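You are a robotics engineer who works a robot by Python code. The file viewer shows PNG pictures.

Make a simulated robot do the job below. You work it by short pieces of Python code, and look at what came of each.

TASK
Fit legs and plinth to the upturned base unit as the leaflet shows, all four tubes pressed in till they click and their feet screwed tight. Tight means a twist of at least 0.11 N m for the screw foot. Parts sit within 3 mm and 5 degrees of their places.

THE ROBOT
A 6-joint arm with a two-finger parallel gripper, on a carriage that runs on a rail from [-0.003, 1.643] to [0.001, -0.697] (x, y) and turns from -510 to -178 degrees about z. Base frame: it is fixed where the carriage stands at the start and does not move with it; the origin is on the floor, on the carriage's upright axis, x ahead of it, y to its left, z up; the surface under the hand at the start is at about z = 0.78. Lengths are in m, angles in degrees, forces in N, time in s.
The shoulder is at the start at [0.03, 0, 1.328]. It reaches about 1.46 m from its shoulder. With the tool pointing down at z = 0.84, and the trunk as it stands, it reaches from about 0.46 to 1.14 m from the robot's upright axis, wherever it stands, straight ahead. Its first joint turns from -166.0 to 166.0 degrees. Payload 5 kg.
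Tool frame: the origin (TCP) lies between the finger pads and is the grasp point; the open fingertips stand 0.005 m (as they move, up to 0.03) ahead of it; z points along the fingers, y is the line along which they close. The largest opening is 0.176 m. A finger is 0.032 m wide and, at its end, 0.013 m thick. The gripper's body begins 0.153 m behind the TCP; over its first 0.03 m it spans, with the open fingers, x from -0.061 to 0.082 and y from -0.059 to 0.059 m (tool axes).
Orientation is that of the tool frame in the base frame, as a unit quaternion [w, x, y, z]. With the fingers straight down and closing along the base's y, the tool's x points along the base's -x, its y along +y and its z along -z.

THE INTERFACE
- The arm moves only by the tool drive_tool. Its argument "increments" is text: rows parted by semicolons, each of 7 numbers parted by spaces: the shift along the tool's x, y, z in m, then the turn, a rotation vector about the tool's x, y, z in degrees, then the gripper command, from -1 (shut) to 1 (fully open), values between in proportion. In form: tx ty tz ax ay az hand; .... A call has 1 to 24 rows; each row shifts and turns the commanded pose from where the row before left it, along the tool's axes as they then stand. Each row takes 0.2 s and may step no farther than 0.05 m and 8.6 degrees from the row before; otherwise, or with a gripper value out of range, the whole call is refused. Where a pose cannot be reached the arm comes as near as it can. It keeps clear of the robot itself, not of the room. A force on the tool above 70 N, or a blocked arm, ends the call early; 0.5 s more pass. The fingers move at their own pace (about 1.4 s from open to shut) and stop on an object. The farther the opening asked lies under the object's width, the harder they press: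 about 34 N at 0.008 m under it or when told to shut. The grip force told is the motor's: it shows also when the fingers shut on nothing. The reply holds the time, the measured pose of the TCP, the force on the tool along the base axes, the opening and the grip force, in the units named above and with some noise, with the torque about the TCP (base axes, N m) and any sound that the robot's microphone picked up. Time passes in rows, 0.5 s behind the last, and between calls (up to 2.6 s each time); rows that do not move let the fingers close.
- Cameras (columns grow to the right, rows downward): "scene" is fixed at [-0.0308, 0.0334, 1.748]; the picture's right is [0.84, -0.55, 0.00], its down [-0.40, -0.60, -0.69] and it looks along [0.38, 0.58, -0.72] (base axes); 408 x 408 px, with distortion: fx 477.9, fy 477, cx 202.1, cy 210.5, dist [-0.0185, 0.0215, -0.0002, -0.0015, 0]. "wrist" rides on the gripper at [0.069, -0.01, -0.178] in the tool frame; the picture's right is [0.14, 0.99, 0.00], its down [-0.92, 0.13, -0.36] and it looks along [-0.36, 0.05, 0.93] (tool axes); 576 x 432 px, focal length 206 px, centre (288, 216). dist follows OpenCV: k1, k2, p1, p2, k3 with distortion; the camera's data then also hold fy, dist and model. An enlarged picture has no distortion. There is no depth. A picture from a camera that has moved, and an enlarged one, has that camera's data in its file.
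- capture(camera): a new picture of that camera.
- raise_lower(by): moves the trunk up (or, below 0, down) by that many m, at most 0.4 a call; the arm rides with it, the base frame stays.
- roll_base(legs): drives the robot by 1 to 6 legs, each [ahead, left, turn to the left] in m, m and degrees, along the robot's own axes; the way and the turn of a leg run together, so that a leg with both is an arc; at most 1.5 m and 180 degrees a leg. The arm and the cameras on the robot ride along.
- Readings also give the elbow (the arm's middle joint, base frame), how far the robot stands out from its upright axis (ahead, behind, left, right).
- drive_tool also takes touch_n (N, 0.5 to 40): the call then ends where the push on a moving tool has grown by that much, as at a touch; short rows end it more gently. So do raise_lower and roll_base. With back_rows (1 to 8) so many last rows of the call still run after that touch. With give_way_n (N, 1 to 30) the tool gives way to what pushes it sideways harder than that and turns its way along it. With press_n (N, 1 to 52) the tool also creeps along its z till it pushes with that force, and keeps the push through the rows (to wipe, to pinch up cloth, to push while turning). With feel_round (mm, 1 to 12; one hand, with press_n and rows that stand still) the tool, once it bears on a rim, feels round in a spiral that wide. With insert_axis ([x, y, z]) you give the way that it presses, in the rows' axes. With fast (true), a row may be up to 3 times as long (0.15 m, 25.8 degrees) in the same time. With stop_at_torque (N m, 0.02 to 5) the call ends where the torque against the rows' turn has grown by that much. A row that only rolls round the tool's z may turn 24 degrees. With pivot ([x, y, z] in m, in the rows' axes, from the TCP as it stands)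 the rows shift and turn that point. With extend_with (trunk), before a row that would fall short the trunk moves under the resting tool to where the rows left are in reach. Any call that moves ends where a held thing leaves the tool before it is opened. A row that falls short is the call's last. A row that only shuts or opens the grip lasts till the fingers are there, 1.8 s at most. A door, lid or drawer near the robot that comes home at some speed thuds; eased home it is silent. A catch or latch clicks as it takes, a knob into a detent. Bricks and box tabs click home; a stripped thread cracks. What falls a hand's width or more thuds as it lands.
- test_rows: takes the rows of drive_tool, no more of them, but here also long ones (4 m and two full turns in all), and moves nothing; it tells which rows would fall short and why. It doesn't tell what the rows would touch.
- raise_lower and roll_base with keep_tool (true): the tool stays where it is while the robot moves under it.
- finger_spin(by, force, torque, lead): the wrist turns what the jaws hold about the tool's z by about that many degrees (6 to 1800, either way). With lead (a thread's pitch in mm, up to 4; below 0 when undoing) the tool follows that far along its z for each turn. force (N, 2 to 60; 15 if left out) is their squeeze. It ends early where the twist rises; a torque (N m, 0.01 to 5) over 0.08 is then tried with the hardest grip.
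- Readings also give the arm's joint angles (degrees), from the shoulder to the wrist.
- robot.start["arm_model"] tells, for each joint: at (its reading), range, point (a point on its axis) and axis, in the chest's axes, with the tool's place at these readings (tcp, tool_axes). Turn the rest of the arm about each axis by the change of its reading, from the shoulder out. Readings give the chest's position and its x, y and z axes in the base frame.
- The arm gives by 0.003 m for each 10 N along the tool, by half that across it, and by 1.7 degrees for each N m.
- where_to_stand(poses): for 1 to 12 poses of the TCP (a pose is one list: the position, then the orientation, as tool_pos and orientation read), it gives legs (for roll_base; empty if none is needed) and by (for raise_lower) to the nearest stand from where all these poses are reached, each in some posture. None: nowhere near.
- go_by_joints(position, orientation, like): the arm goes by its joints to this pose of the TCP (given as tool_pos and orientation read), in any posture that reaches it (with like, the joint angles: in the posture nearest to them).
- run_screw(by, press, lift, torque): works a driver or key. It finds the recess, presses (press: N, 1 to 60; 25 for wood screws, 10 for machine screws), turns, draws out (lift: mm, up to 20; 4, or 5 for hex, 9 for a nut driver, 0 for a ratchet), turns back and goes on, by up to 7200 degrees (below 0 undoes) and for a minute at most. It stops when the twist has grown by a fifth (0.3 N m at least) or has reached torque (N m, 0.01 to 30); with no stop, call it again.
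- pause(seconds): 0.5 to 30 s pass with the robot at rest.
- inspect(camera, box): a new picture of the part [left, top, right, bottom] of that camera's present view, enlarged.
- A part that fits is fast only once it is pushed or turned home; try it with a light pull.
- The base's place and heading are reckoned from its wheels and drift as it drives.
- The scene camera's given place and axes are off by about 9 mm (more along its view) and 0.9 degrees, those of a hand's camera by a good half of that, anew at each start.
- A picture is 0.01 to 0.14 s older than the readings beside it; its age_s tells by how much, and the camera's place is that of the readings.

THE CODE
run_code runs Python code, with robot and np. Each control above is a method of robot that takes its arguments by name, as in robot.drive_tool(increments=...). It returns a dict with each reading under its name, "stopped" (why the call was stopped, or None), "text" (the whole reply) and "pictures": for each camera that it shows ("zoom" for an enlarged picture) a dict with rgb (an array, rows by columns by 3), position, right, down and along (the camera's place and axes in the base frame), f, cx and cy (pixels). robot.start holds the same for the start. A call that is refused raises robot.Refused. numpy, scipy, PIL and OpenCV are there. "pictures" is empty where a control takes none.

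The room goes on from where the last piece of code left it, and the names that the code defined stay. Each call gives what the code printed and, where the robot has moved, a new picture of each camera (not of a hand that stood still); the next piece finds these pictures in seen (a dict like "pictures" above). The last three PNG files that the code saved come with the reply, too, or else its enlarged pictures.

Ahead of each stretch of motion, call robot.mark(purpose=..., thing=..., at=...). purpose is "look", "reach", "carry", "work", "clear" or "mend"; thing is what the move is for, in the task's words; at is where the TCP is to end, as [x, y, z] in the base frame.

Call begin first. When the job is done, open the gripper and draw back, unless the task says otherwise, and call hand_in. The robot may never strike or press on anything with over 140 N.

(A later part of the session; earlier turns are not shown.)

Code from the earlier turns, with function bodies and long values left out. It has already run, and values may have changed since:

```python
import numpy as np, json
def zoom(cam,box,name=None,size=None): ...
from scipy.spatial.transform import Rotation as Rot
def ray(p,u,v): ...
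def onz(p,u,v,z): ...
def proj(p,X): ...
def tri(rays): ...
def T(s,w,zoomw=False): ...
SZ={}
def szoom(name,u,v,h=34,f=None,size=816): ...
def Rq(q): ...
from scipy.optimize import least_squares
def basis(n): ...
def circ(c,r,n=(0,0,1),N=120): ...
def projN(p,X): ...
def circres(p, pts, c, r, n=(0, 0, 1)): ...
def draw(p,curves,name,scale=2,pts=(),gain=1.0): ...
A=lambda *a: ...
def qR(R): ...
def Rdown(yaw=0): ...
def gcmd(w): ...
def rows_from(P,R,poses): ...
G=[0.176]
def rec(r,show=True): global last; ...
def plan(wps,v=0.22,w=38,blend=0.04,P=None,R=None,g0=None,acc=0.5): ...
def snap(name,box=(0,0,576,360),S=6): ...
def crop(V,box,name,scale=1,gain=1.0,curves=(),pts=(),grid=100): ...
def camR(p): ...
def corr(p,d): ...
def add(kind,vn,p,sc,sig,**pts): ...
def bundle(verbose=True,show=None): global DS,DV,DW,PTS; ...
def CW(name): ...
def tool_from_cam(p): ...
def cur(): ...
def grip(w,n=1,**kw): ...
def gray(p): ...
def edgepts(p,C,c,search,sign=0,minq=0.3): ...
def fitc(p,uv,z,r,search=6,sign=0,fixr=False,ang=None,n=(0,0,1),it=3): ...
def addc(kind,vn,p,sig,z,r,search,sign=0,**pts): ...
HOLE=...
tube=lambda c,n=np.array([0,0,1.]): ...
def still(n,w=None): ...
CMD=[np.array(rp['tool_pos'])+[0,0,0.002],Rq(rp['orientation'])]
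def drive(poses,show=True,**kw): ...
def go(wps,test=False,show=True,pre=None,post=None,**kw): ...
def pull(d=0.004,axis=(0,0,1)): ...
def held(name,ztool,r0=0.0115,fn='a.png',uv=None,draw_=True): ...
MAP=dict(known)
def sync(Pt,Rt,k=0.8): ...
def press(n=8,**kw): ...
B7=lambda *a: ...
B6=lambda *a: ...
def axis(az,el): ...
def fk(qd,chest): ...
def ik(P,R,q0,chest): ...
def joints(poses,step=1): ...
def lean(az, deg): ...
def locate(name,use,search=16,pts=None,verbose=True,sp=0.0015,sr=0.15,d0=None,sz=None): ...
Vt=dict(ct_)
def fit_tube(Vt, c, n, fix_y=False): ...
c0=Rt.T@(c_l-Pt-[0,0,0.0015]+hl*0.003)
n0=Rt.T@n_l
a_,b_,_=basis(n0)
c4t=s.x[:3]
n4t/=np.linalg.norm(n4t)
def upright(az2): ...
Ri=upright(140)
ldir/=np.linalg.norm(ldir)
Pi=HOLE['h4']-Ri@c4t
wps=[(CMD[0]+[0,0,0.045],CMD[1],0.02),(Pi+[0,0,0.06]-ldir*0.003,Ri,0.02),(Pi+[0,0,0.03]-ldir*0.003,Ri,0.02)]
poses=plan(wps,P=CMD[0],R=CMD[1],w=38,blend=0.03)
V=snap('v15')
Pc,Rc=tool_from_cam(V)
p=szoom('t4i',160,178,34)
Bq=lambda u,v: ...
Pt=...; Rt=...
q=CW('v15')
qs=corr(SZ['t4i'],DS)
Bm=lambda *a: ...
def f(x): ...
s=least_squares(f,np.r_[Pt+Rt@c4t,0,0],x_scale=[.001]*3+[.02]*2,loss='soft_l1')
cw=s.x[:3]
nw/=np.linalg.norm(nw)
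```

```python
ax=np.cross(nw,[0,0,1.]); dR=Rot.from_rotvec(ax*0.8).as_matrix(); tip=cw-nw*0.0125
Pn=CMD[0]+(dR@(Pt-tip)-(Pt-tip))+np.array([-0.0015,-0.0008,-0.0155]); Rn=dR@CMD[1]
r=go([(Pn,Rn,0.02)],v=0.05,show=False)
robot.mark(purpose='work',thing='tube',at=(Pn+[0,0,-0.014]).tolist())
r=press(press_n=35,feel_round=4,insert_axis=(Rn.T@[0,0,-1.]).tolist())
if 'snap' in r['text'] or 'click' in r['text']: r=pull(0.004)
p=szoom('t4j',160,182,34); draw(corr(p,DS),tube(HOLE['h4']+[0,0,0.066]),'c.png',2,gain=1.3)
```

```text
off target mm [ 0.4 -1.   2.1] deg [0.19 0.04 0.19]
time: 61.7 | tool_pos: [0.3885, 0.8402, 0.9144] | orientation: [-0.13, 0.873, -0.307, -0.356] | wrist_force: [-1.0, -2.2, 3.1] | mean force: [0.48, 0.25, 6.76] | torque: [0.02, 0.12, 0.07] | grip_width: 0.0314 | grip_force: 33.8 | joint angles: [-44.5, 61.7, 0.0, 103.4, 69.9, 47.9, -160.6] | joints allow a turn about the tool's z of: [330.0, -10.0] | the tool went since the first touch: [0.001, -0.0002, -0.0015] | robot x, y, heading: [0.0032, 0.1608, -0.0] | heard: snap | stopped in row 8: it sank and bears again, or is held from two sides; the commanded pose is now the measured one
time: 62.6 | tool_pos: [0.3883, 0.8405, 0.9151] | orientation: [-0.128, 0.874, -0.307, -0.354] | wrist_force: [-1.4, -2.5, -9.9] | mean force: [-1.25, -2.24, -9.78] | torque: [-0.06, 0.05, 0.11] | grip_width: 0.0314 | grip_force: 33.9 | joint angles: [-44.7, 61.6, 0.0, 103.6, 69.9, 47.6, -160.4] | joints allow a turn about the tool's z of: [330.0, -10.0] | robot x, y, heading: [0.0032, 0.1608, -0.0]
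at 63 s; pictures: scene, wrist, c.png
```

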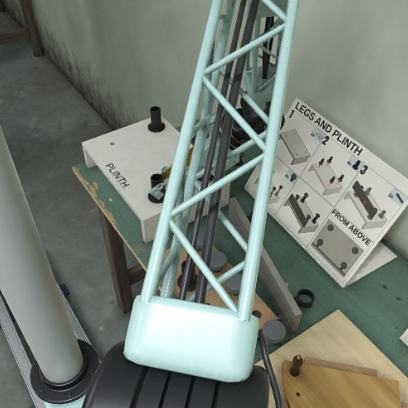

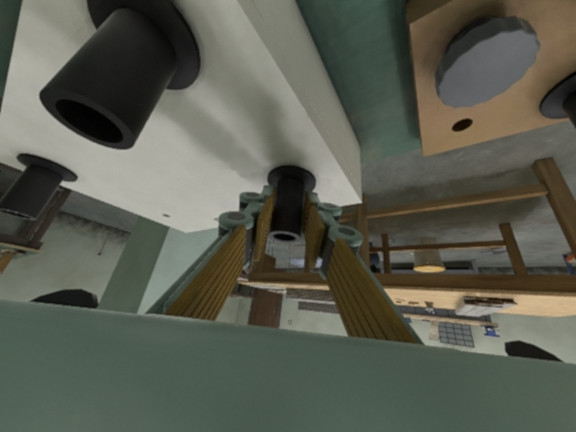

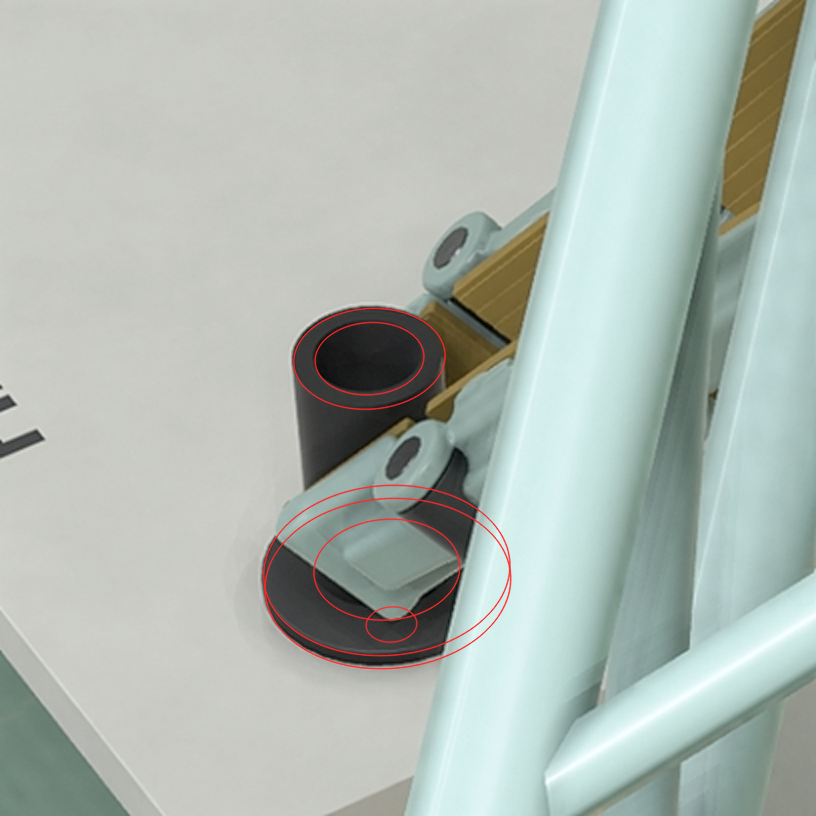

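```python
MAP['L4']=(HOLE['h4']+[0,0,0.066],0.0115,1); MAP.pop('h4')
for k in ('L2','L3','L4','T3'): MAP[k]=(MAP[k][0],0.0114,1)
Pb=CMD[0]-CMD[1][:,2]*0.055+[0,0,0.012]
robot.mark(purpose='clear',thing='tube',at=Pb.tolist())
r=go([(Pb,CMD[1],0.052)],pre=0.052,show=False)
Pm,Rm=cur(); CMD[:]=[Pm.copy(),Rm.copy()]
T3=PTS['T3'].copy()
wps=[([0.36,0.69,0.985],Rdown(92),0.052),([T3[0],T3[1],0.955],Rdown(90),0.052),([T3[0],T3[1],0.856],Rdown(90),0.05)]
joints(plan(wps,P=CMD[0],R=CMD[1],w=40),2); go(wps,test=True,w=40)
```

```text
off target mm [-0.1 -0.9 -0.7] deg [ 0.04 -0.01 -0.26]
0 [0.417 0.811 0.969] [ -42.   57.    0.  106.   66.   48. -156.] 0.0
2 [0.405 0.786 0.973] [ -44.   52.    0.  113.   70.   38. -150.] 0.0
4 [0.391 0.756 0.976] [ -48.   48.    0.  119.   71.   25. -138.] 0.0
6 [0.377 0.726 0.98 ] [ -52.   45.    0.  123.   59.   14. -111.] 0.0
8 [0.362 0.694 0.983] [-57.  44.   0. 125.  10.  11. -47.] 0.0
10 [0.33  0.632 0.962] [-57.  44.   0. 132.  -0.   3. -33.] 0.0
12 [0.318 0.608 0.895] [-57.  51.   0. 135.   0.  -6. -33.] 0.0
14 [0.318 0.608 0.856] [-57.  55.   0. 134.   0.  -9. -33.] 0.0
15 rows: every row is in reach
at 65 s; pictures: scene, wrist
```

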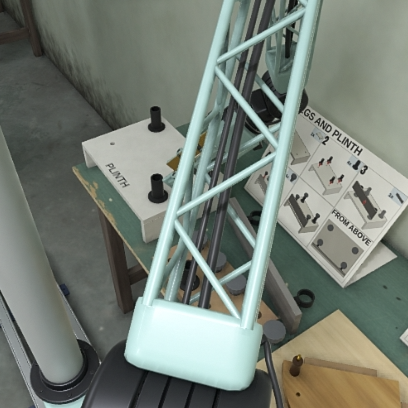

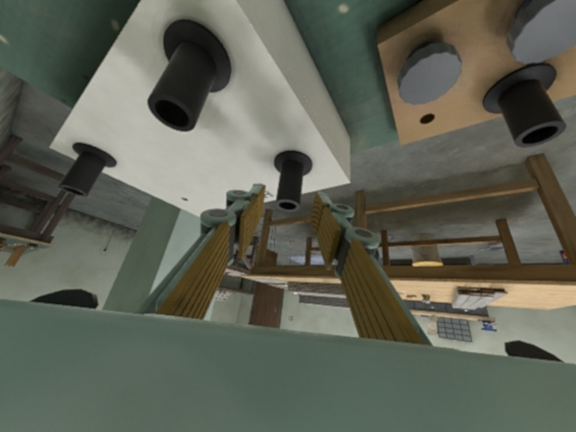

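```python
robot.mark(purpose='reach',thing='tube',at=[T3[0],T3[1],0.856])
r=go(wps,w=34)
c=held('v16',-0.016)
```

```text
time: 69.1 | tool_pos: [0.3193, 0.6091, 0.857] | orientation: [-0.001, 0.708, -0.706, -0.001] | wrist_force: [0.4, 0.6, -0.2] | torque: [-0.02, 0.03, -0.01] | grip_width: 0.0506 | grip_force: 0.0 | joint angles: [-57.1, 55.2, 0.0, 133.3, 0.0, -8.6, -33.0] | joints allow a turn about the tool's z of: [200.0, -140.0] | robot x, y, heading: [0.0032, 0.1608, -0.0]
off target mm [1.2 0.9 0.7] deg [ 0.11 -0.03  0.13]
top [0.3184 0.6088 0.8724] r 0.01137 res 0.01 in tool [ 0.0005  0.0017 -0.016 ] Pc [0.32   0.6094 0.8564]
at 69 s; pictures: scene, wrist, a.png
```

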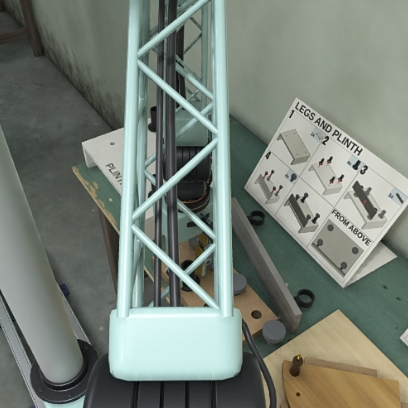

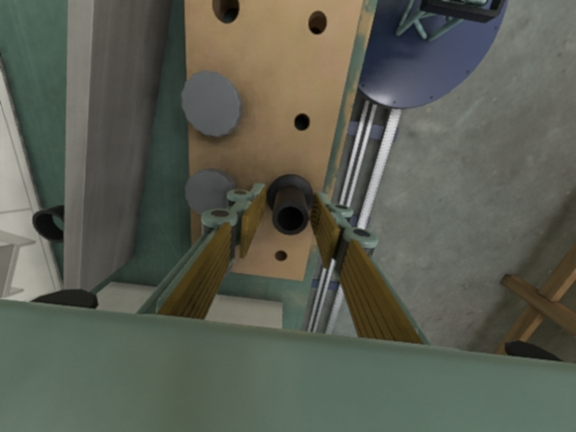

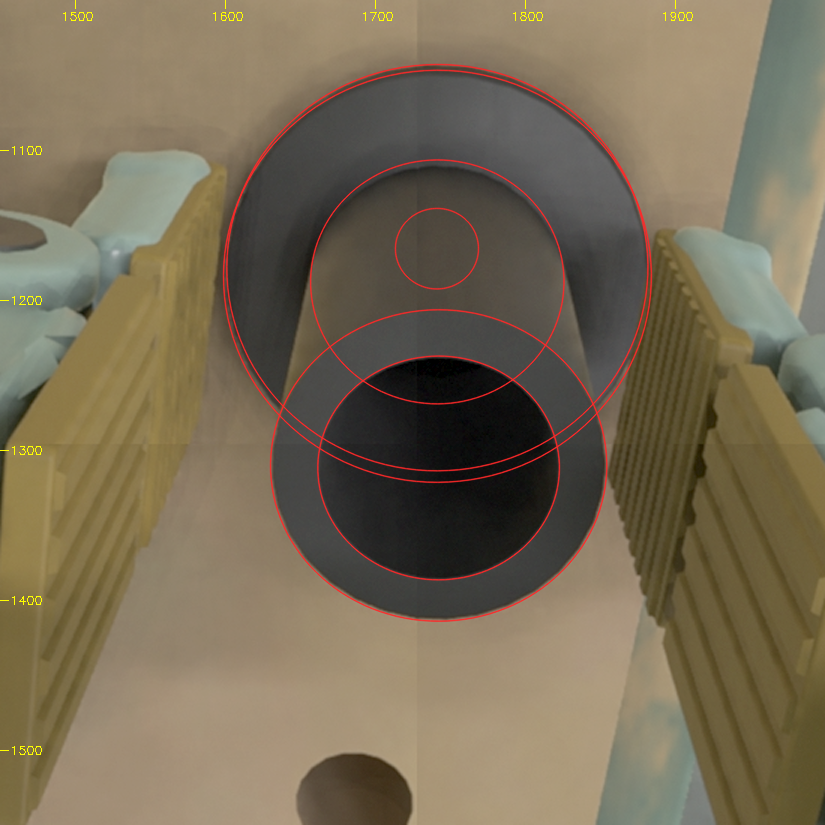

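```python
pp=CMD[0]+[-0.0012,0,0]
r=drive([(pp,CMD[1],gcmd(0.045)),(pp,CMD[1],gcmd(0.02))]); G[0]=0.02
CMD[0]=CMD[0]+[0.001,0.0007,0.0005]
h=HOLE['h1']
robot.mark(purpose='carry',thing='tube',at=[h[0],h[1],0.915])
wps=[([T3[0],T3[1],0.97],Rdown(90),0.02),([0.34,0.79,1.022],Rdown(90),0.02),([h[0],h[1],1.005],Rdown(90),0.02),([h[0],h[1],0.945],Rdown(90),0.02)]
go(wps,test=True,blend=0.05)
r=go(wps,blend=0.05)
V=snap('v17'); q=CW('v17')
crop(q,(0,0,3456,2100),'a.png',0.45,1.3,curves=tube(MAP['L2'][0])+tube(MAP['L4'][0]),pts=[PTS['c2']])
p=szoom('t3i',112,135,34); Pc,Rc=tool_from_cam(V); draw(corr(p,DS),tube(Pc+[0,0,0.016])+[circ(h,0.0075)],'c.png',2,gain=1.3)
```

```text
time: 70.2 | tool_pos: [0.3175, 0.6088, 0.8584] | orientation: [-0.002, 0.708, -0.706, 0.0] | wrist_force: [-1.2, 0.9, 0.4] | torque: [0.02, 0.02, 0.02] | grip_width: 0.032 | grip_force: 34.0 | joint angles: [-57.3, 55.2, 0.0, 133.5, 0.0, -8.7, -32.9] | joints allow a turn about the tool's z of: [200.0, -140.0] | robot x, y, heading: [0.0032, 0.1608, -0.0]
19 rows: every row is in reach
time: 74.6 | tool_pos: [0.3779, 1.1202, 0.9456] | orientation: [-0.002, 0.708, -0.706, 0.0] | wrist_force: [-0.2, 0.2, -0.1] | torque: [0.01, -0.01, -0.02] | grip_width: 0.032 | grip_force: 33.5 | joint angles: [-70.1, 68.0, 0.0, 59.6, 0.0, 52.3, -20.0] | joints allow a turn about the tool's z of: [190.0, -150.0] | robot x, y, heading: [0.0032, 0.1608, -0.0]
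off target mm [ 1.  -0.2 -0. ] deg [ 0.12 -0.11  0.07]
at 75 s; pictures: scene, wrist, a.png, c.png
```

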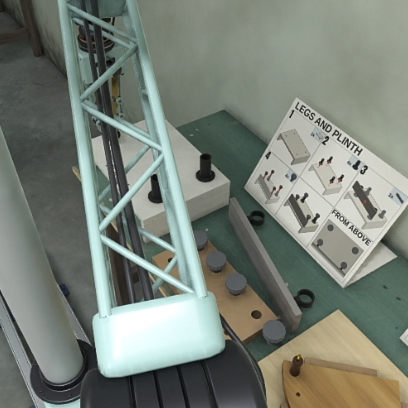

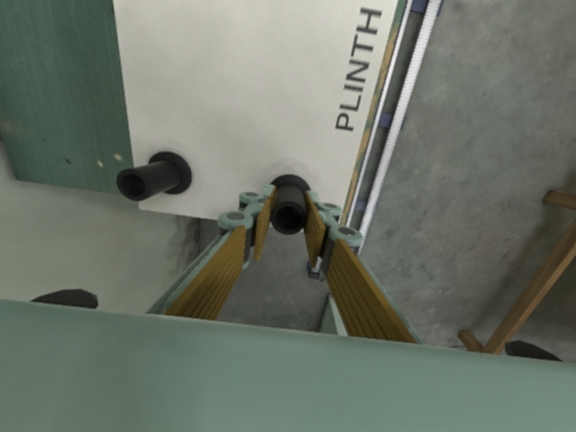

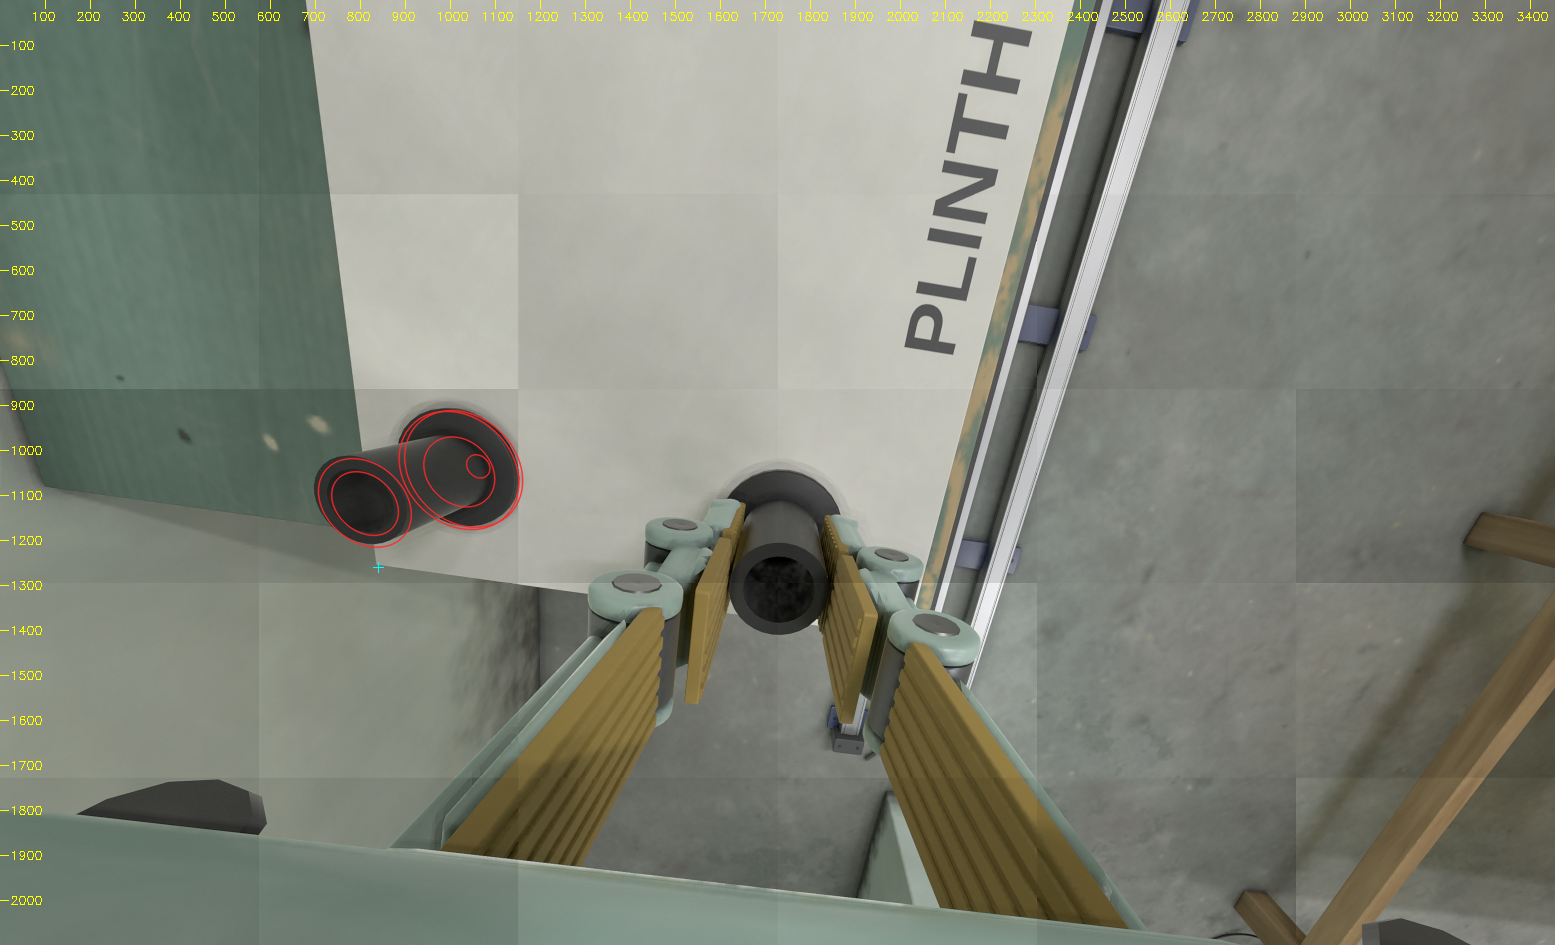

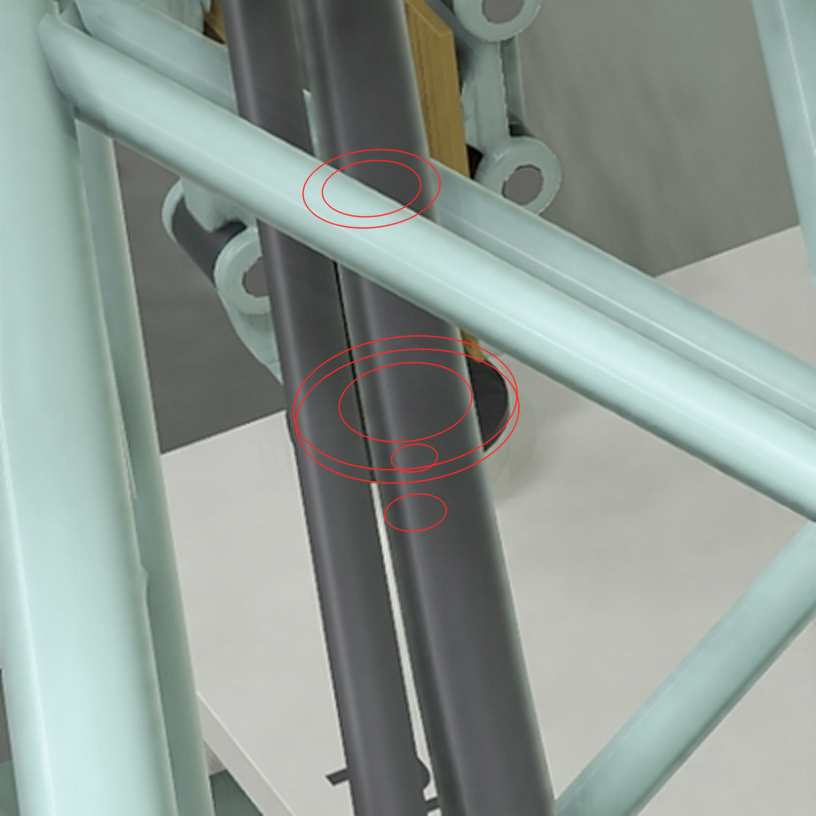

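```python
Pt,Rt=locate('v17',['L2'],pts=[(PTS['c2'],(377/0.45,565/0.45))],sz=0.0005,sr=0.1)
q=CW('v17'); c0=Pt+Rt@[0,0,-0.015]; e,c,rr,m=fitc(q,projN(q,c0)[0],c0[2],0.0114,12,1); print(c,rr,m,Rt.T@(c-Pt),'minus hole',(c-h)*1e3)
crop(q,(600,800,2100,1500),'a.png',1,1.4,curves=tube(c)+tube(MAP['L2'][0]),pts=[PTS['c2']])
```

```text
L2 [ 1.5 -0.9] 0.0114 0.16 
tool in map [0.3773 1.1196 0.9449] rot-CMD [ 0.11 -0.08 -0.05] pos-CMD [-0.1 -0.1 -0.1] reading [0.3779, 1.1202, 0.9456] res 2.0 d [ 1.7  1.  -0.1] [-0.03 -0.04  0.  ]
[0.3772 1.1194 0.9599] 0.011400045457980151 0.010917453727443923 [ 0.0002  0.0001 -0.015 ] minus hole [-0.2325 -0.3237 95.1559]
at 75 s; pictures: a.png
```

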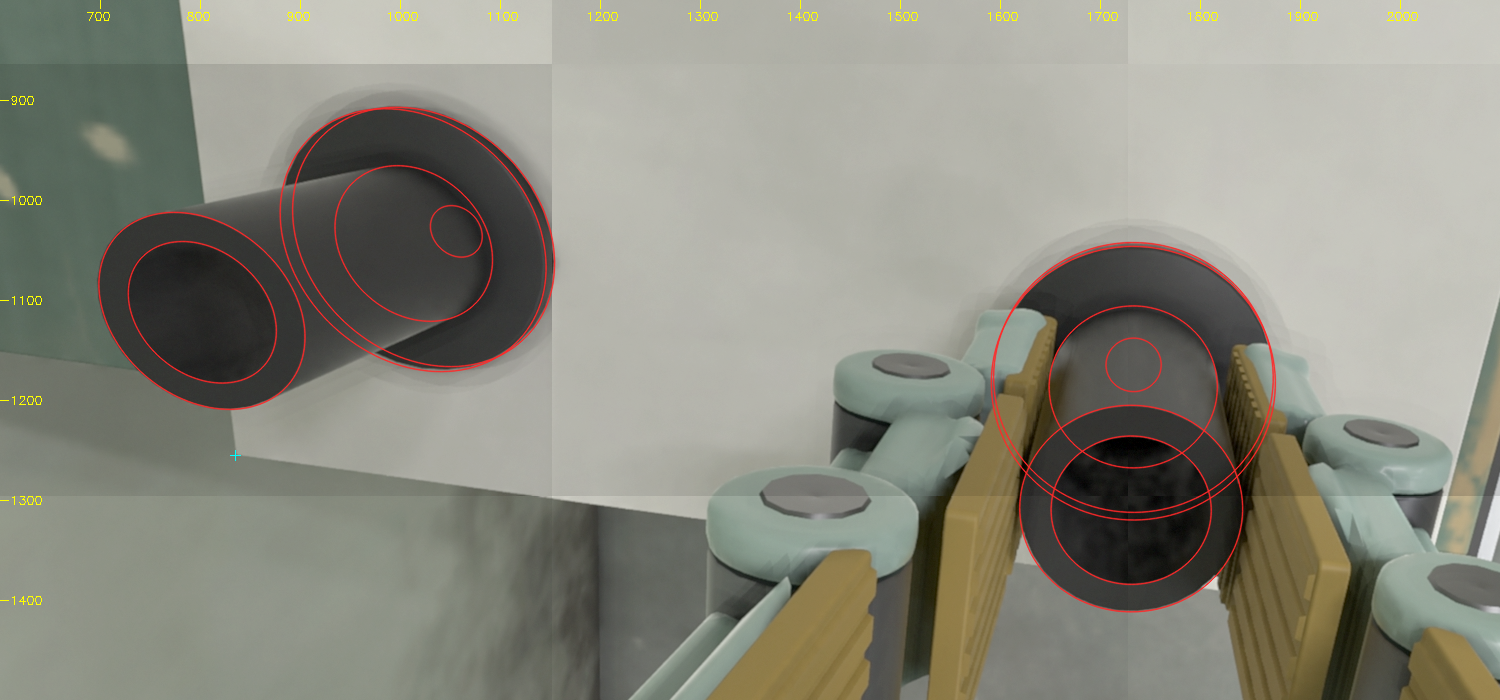

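```python
r=go([([h[0],h[1]+0.0002,0.9305],Rdown(90),0.02)],v=0.06,show=False)
robot.mark(purpose='work',thing='tube',at=[h[0],h[1],0.916])
r=press(press_n=35,feel_round=4)
if 'snap' in r['text'] or 'click' in r['text']: r=pull(0.004)
# plinth: ring heights
for nm,vn,out in (('R1','ring1','a.png'),('R2','ring2','b.png')):
    qs=corr(SZ[nm],DS); X=PTS[vn]
    cs=[circ(X,0.0172),circ(X,0.0212),circ(X-[0,0,0.02],0.0172),circ(X-[0,0,0.02],0.0212)]
    box=np.array([PTS[k] for k in('pFm','pRm','pRp','pFp')]); bot=box.copy(); bot[:,2]=0.775
    draw(qs,cs+[box,bot],out,2,gain=1.6)
print({k:PTS[k] for k in('pFm','pRm','pRp','pFp','ring1','ring2')})
```

```text
off target mm [ 1.5 -0.7  0.5] deg [ 0.11 -0.15  0.11]
time: 79.9 | tool_pos: [0.3791, 1.1208, 0.9059] | orientation: [0.013, 0.707, -0.707, 0.01] | wrist_force: [-1.4, -1.7, 2.8] | mean force: [-0.08, -0.15, 14.02] | torque: [-0.05, 0.04, -0.04] | grip_width: 0.032 | grip_force: 33.7 | joint angles: [-70.2, 71.8, 0.0, 55.7, -0.5, 54.4, -19.5] | joints allow a turn about the tool's z of: [190.0, -150.0] | the tool went since the first touch: [0.0003, 0.0014, -0.0127] | robot x, y, heading: [0.0032, 0.1607, -0.0] | heard: snap | stopped in row 8: it sank and bears again, or is held from two sides; the commanded pose is now the measured one
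time: 80.7 | tool_pos: [0.379, 1.1208, 0.9059] | orientation: [0.013, 0.707, -0.707, 0.01] | wrist_force: [0.3, -0.6, -8.2] | mean force: [-0.29, 0.02, -7.63] | torque: [-0.01, -0.01, 0.03] | grip_width: 0.032 | grip_force: 33.0 | joint angles: [-70.2, 71.6, 0.0, 56.0, -0.5, 54.1, -19.5] | joints allow a turn about the tool's z of: [190.0, -150.0] | robot x, y, heading: [0.0032, 0.1608, -0.0]
{'pFm': array([0.4432, 0.3766, 0.8586]), 'pRm': array([0.4579, 0.3732, 0.8583]), 'pRp': array([0.5503, 0.7414, 0.8584]), 'pFp': array([0.5349, 0.7453, 0.8583]), 'ring1': array([0.5139, 0.4154, 0.8255]), 'ring2': array([0.5804, 0.6799, 0.8253])}
at 81 s; pictures: scene, wrist, a.png, b.png
```

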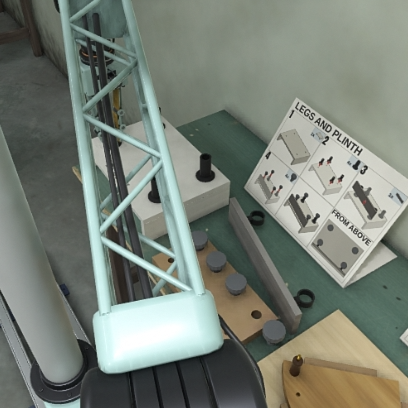

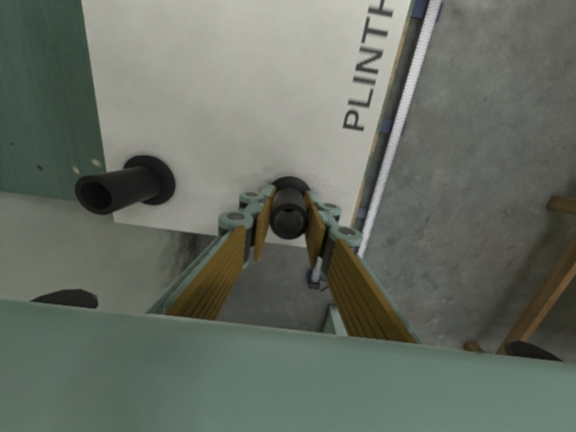

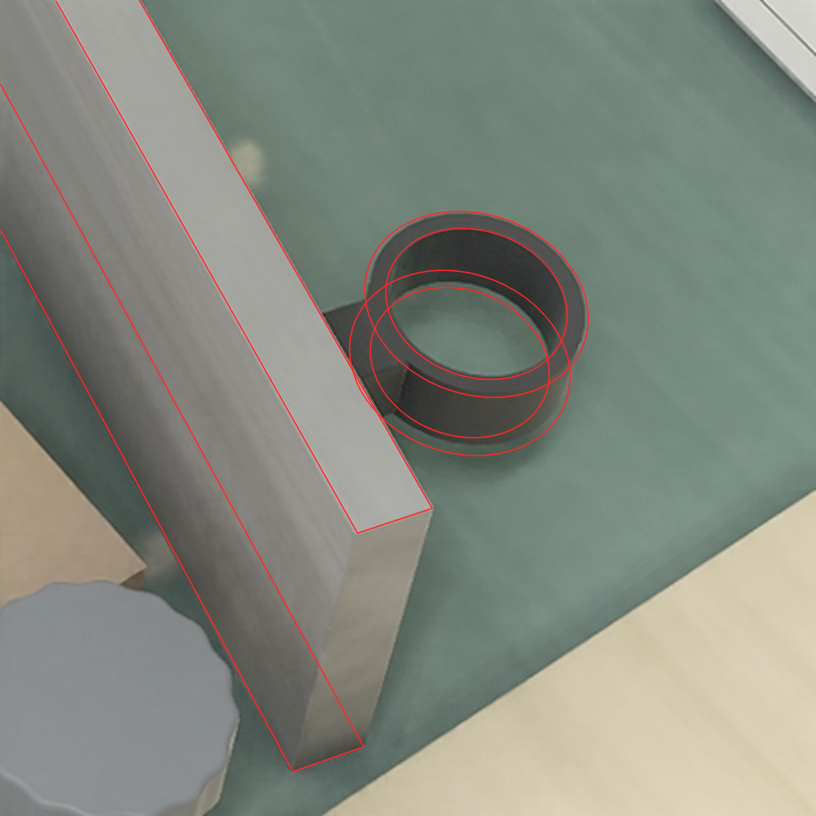

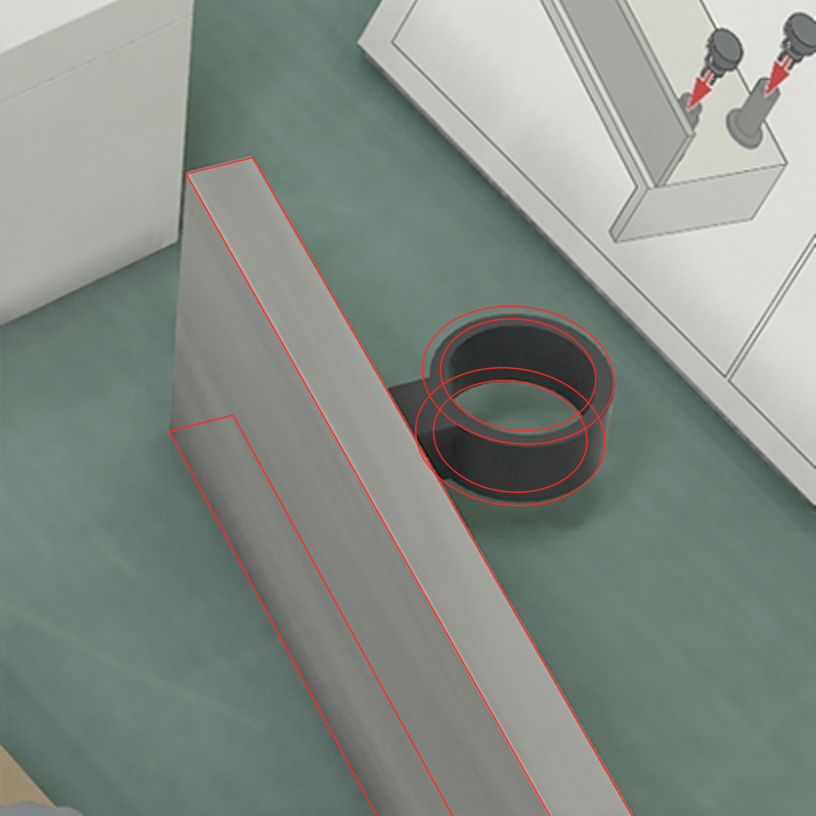

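```python
MAP['L1']=(HOLE['h1']+[0,0,0.066],0.0114,1); MAP.pop('h1'); MAP.pop('T3')
V=snap('v18',(96,72,480,360))
Pt,Rt=locate('v18',['L2'],pts=[(PTS['c2'],(112.5*6,221.5*6))],sz=0.0005,sr=0.1)
q=CW('v18'); X=MAP['L1'][0]; e,c,rr,m=fitc(q,projN(q,X)[0],X[2],0.0114,14,1); print('L1',(c-X)*1e3,rr,m,Rt.T@(c-Pt))
crop(q,(576,800,2100,1550),'a.png',1,1.4,curves=tube(X)+tube(MAP['L2'][0]),pts=[PTS['c2']])
p=szoom('chk',190,190,45); draw(corr(p,DS),tube(MAP['L3'][0])+tube(MAP['L4'][0]),'c.png',2,gain=1.3,pts=[PTS['b3']])
```

```text
L2 [-0.1  0.8] 0.0114 0.07 
tool in map [0.3772 1.1202 0.9051] rot-CMD [ 0.07  0.14 -0.02] pos-CMD [-1.9 -0.6 -4.8] reading [0.379, 1.1208, 0.9059] res 4.5 d [ 0.4 -0.8 -1.3] [-0.03  0.12 -0.06]
L1 [0.1943 0.6436 0.    ] 0.011953409957118027 2.1175079942150834 [ 0.0006 -0.0002 -0.0256]
at 81 s; pictures: a.png, c.png
```

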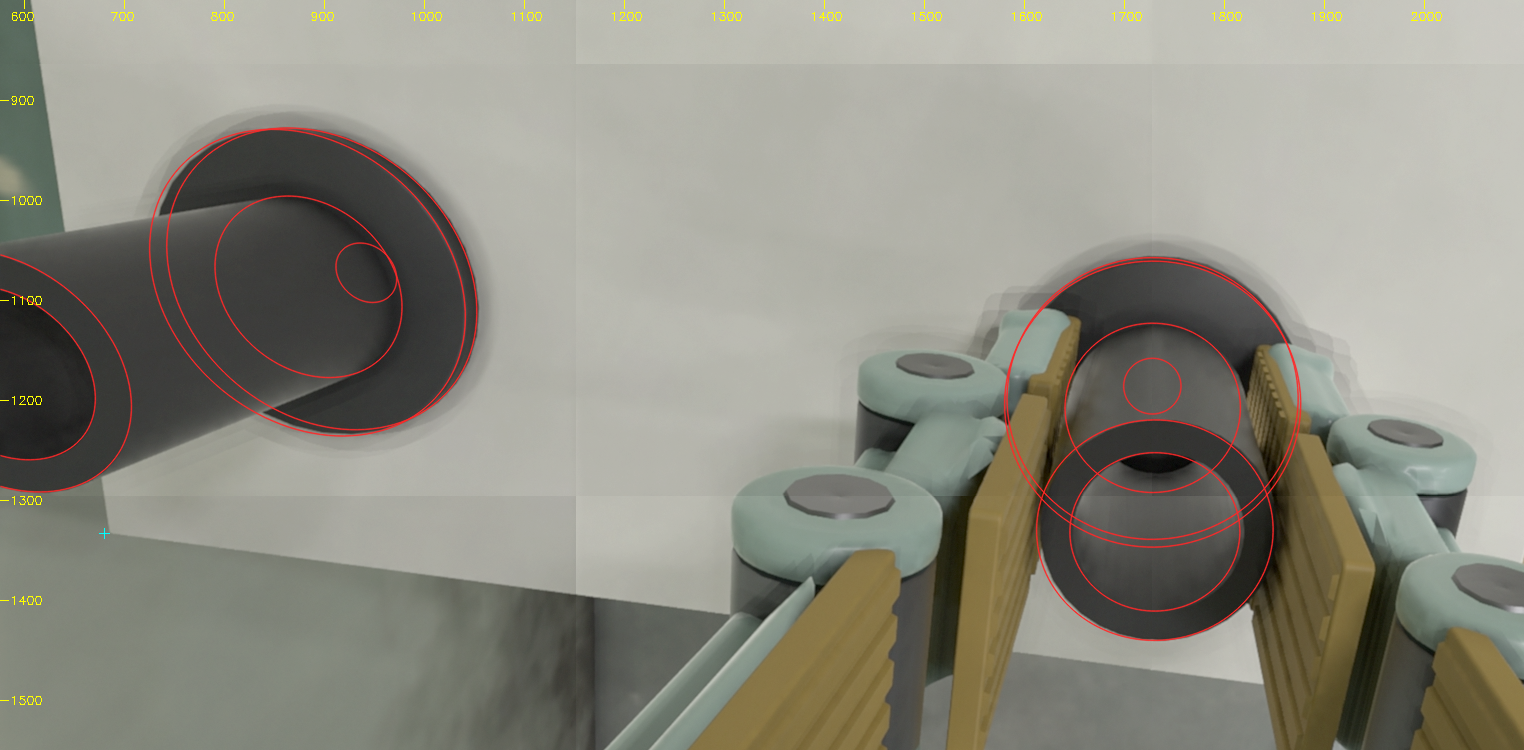

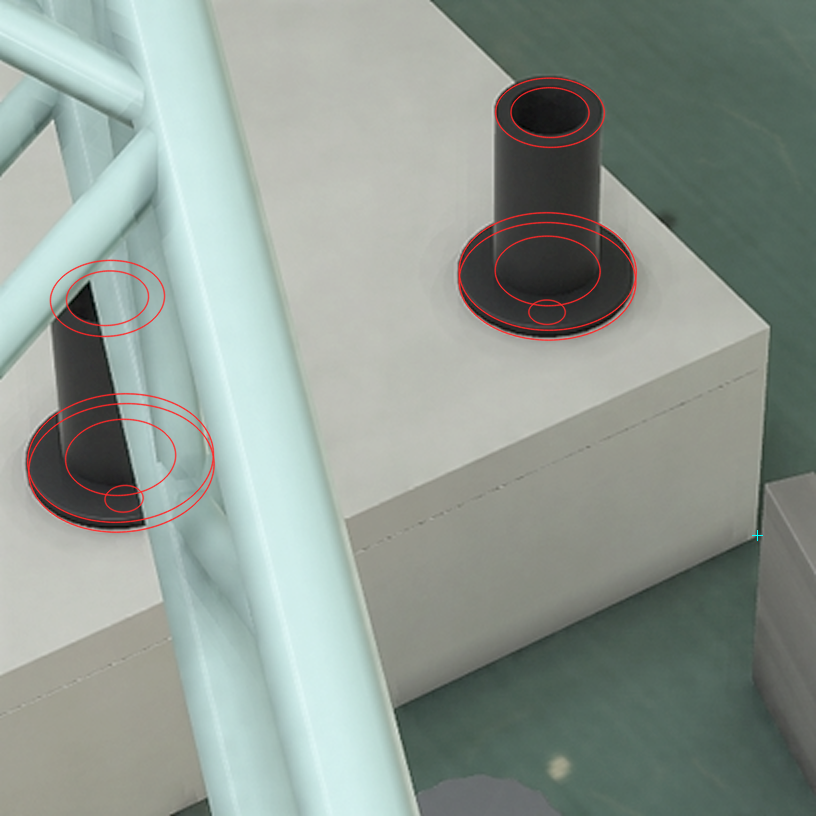

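```python
robot.mark(purpose='clear',thing='tube',at=[0.378,1.12,0.98])
CMD[0]=CMD[0]+[-0.0005,0,-0.0015]
r=go([([0.378,1.12,0.98],Rdown(90),0.05)],pre=0.052,show=False)
Pm,Rm=cur(); sync(Pm,Rm,0.7)
top=np.array([PTS[k] for k in('pFm','pRm','pRp','pFp')]); pc=top.mean(0); d=(top[2]+top[3]-top[0]-top[1])/2; PAZ=np.degrees(np.arctan2(d[1],d[0])); print(pc,PAZ)
Gp=np.array([pc[0],pc[1],0.843])
robot.mark(purpose='reach',thing='plinth',at=Gp.tolist())
wps=[([0.46,0.76,0.985],Rdown(82),0.045),([Gp[0],Gp[1],0.95],Rdown(PAZ),0.042),(Gp,Rdown(PAZ),0.04)]
go(wps,test=True,blend=0.05)
r=go(wps,blend=0.05)
V=snap('v19'); q=CW('v19')
bot=top.copy();bot[:,2]=0.775
rings=lambda R1,R2,n=np.array([0,0,1.]):[circ(X-n*dz,rr,n) for X in (R1,R2) for dz,rr in ((0,0.0168),(0,0.0207),(0.018,0.0168))]
crop(q,(300,0,3000,2100),'a.png',0.55,1.3,curves=[top]+rings(PTS['ring1'],PTS['ring2']))
```

```text
off target mm [ 0.  -0.3 -0.1] deg [ 0.29 -0.28 -0.  ]
[0.4966 0.5592 0.8584] 75.96957312660444
18 rows: every row is in reach
time: 88.2 | tool_pos: [0.4964, 0.5581, 0.8431] | orientation: [-0.001, -0.616, 0.788, 0.0] | wrist_force: [0.5, -0.2, -0.2] | torque: [0.01, 0.02, -0.01] | grip_width: 0.0401 | grip_force: 0.1 | joint angles: [-40.5, 56.8, 0.0, 123.1, -0.4, 0.2, -35.0] | joints allow a turn about the tool's z of: [360.0, -300.0] | robot x, y, heading: [0.0032, 0.1608, -0.0]
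off target mm [-0.4 -1.2 -0.7] deg [-0.06  0.13  0.05]
at 88 s; pictures: scene, wrist, a.png
```

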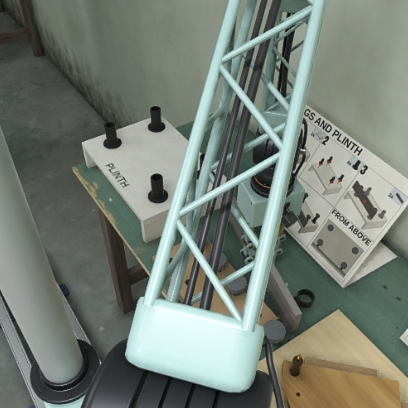

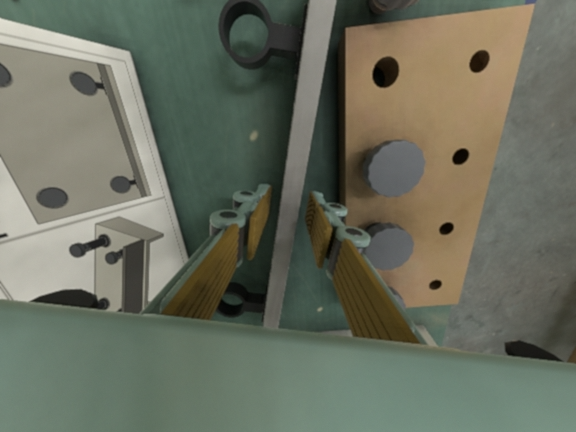

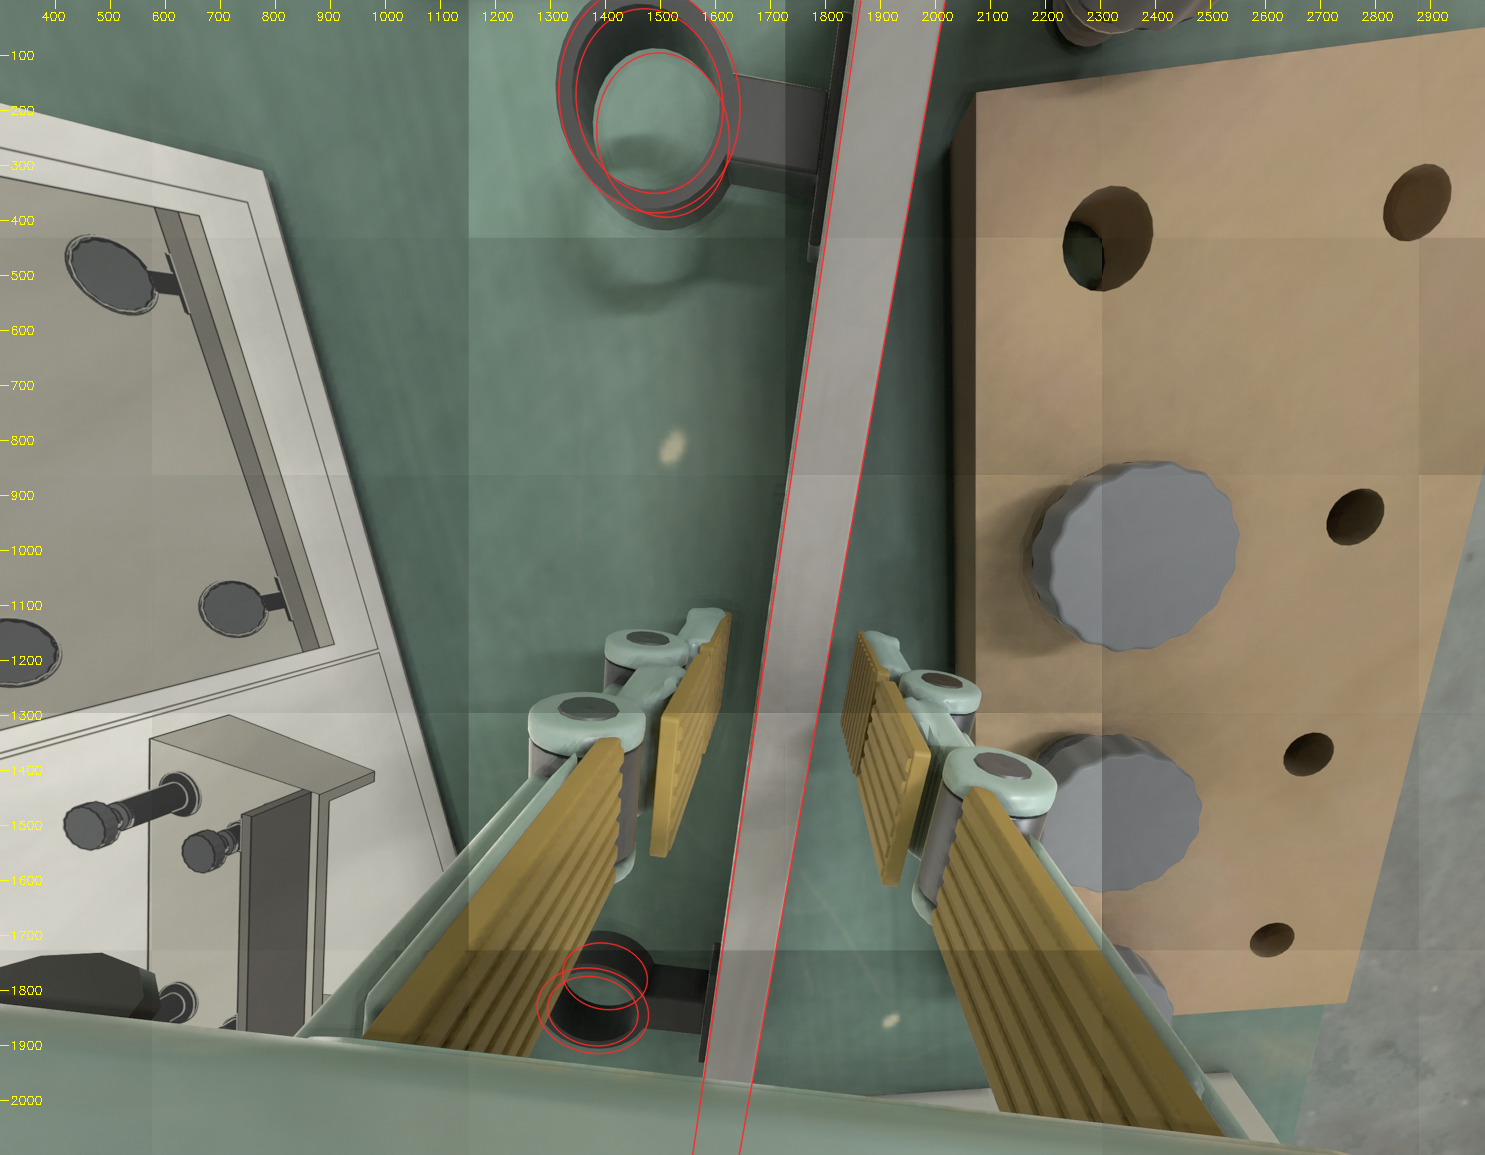

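```python
Pt,Rt=locate('v19',['thL','thm','thp'],sz=0.0006)
q=CW('v19')
# rings: top inner edge, from the stored views
def ringfit(q,X,ang=None,r0=0.0168,sg=0):
    uv=projN(q,X)[0]; e,c,rr,m=fitc(q,uv,X[2],r0,8,sg,ang=ang); e,c,rr,m=fitc(q,e,X[2],rr,3,sg,ang=ang); return c,rr,m
print('r1',ringfit(q,PTS['ring1']),ringfit(q,PTS['ring1'],r0=0.0207))
crop(q,(1250,0,1900,450),'a.png',2,2.0)
crop(q,(1250,1650,1700,1960),'b.png',3,2.2)
r=grip(0.0)
V=snap('v20',(192,0,384,360)); crop(V,(1200,0,2200,2050),'c.png',0.6,1.6)
```

```text
thL [ 0.8 -0.8] 0.0119 0.18 REJECT
  thm [-0.3 -1.1] 0.0085 0.14 
  thp [ 0.1 -1.2] 0.0084 0.16 
tool in map [0.4961 0.559  0.8418] rot-CMD [0.02 0.11 0.08] pos-CMD [-0.5 -0.2 -1.2] reading [0.4964, 0.5581, 0.8431] res 0.2 d [0.1 1.  0.1] [-0.07 -0.04 -0.07]
r1 (array([0.515 , 0.4157, 0.8255]), np.float64(0.01684030021996673), np.float64(0.1491751929616314)) (array([0.515 , 0.4157, 0.8255]), np.float64(0.020547139582493382), np.float64(0.1703664883227126))
time: 89.0 | tool_pos: [0.4963, 0.5583, 0.8432] | orientation: [-0.001, -0.616, 0.788, 0.0] | wrist_force: [-0.3, 0.1, 0.7] | mean force: [0.14, 0.01, 0.09] | torque: [0.04, 0.04, 0.01] | grip_width: 0.016 | grip_force: 33.4 | joint angles: [-40.5, 56.8, 0.0, 123.1, -0.3, 0.2, -35.1] | joints allow a turn about the tool's z of: [360.0, -300.0] | robot x, y, heading: [0.0032, 0.1608, -0.0]
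at 89 s; pictures: scene, wrist, a.png, b.png, c.png
```

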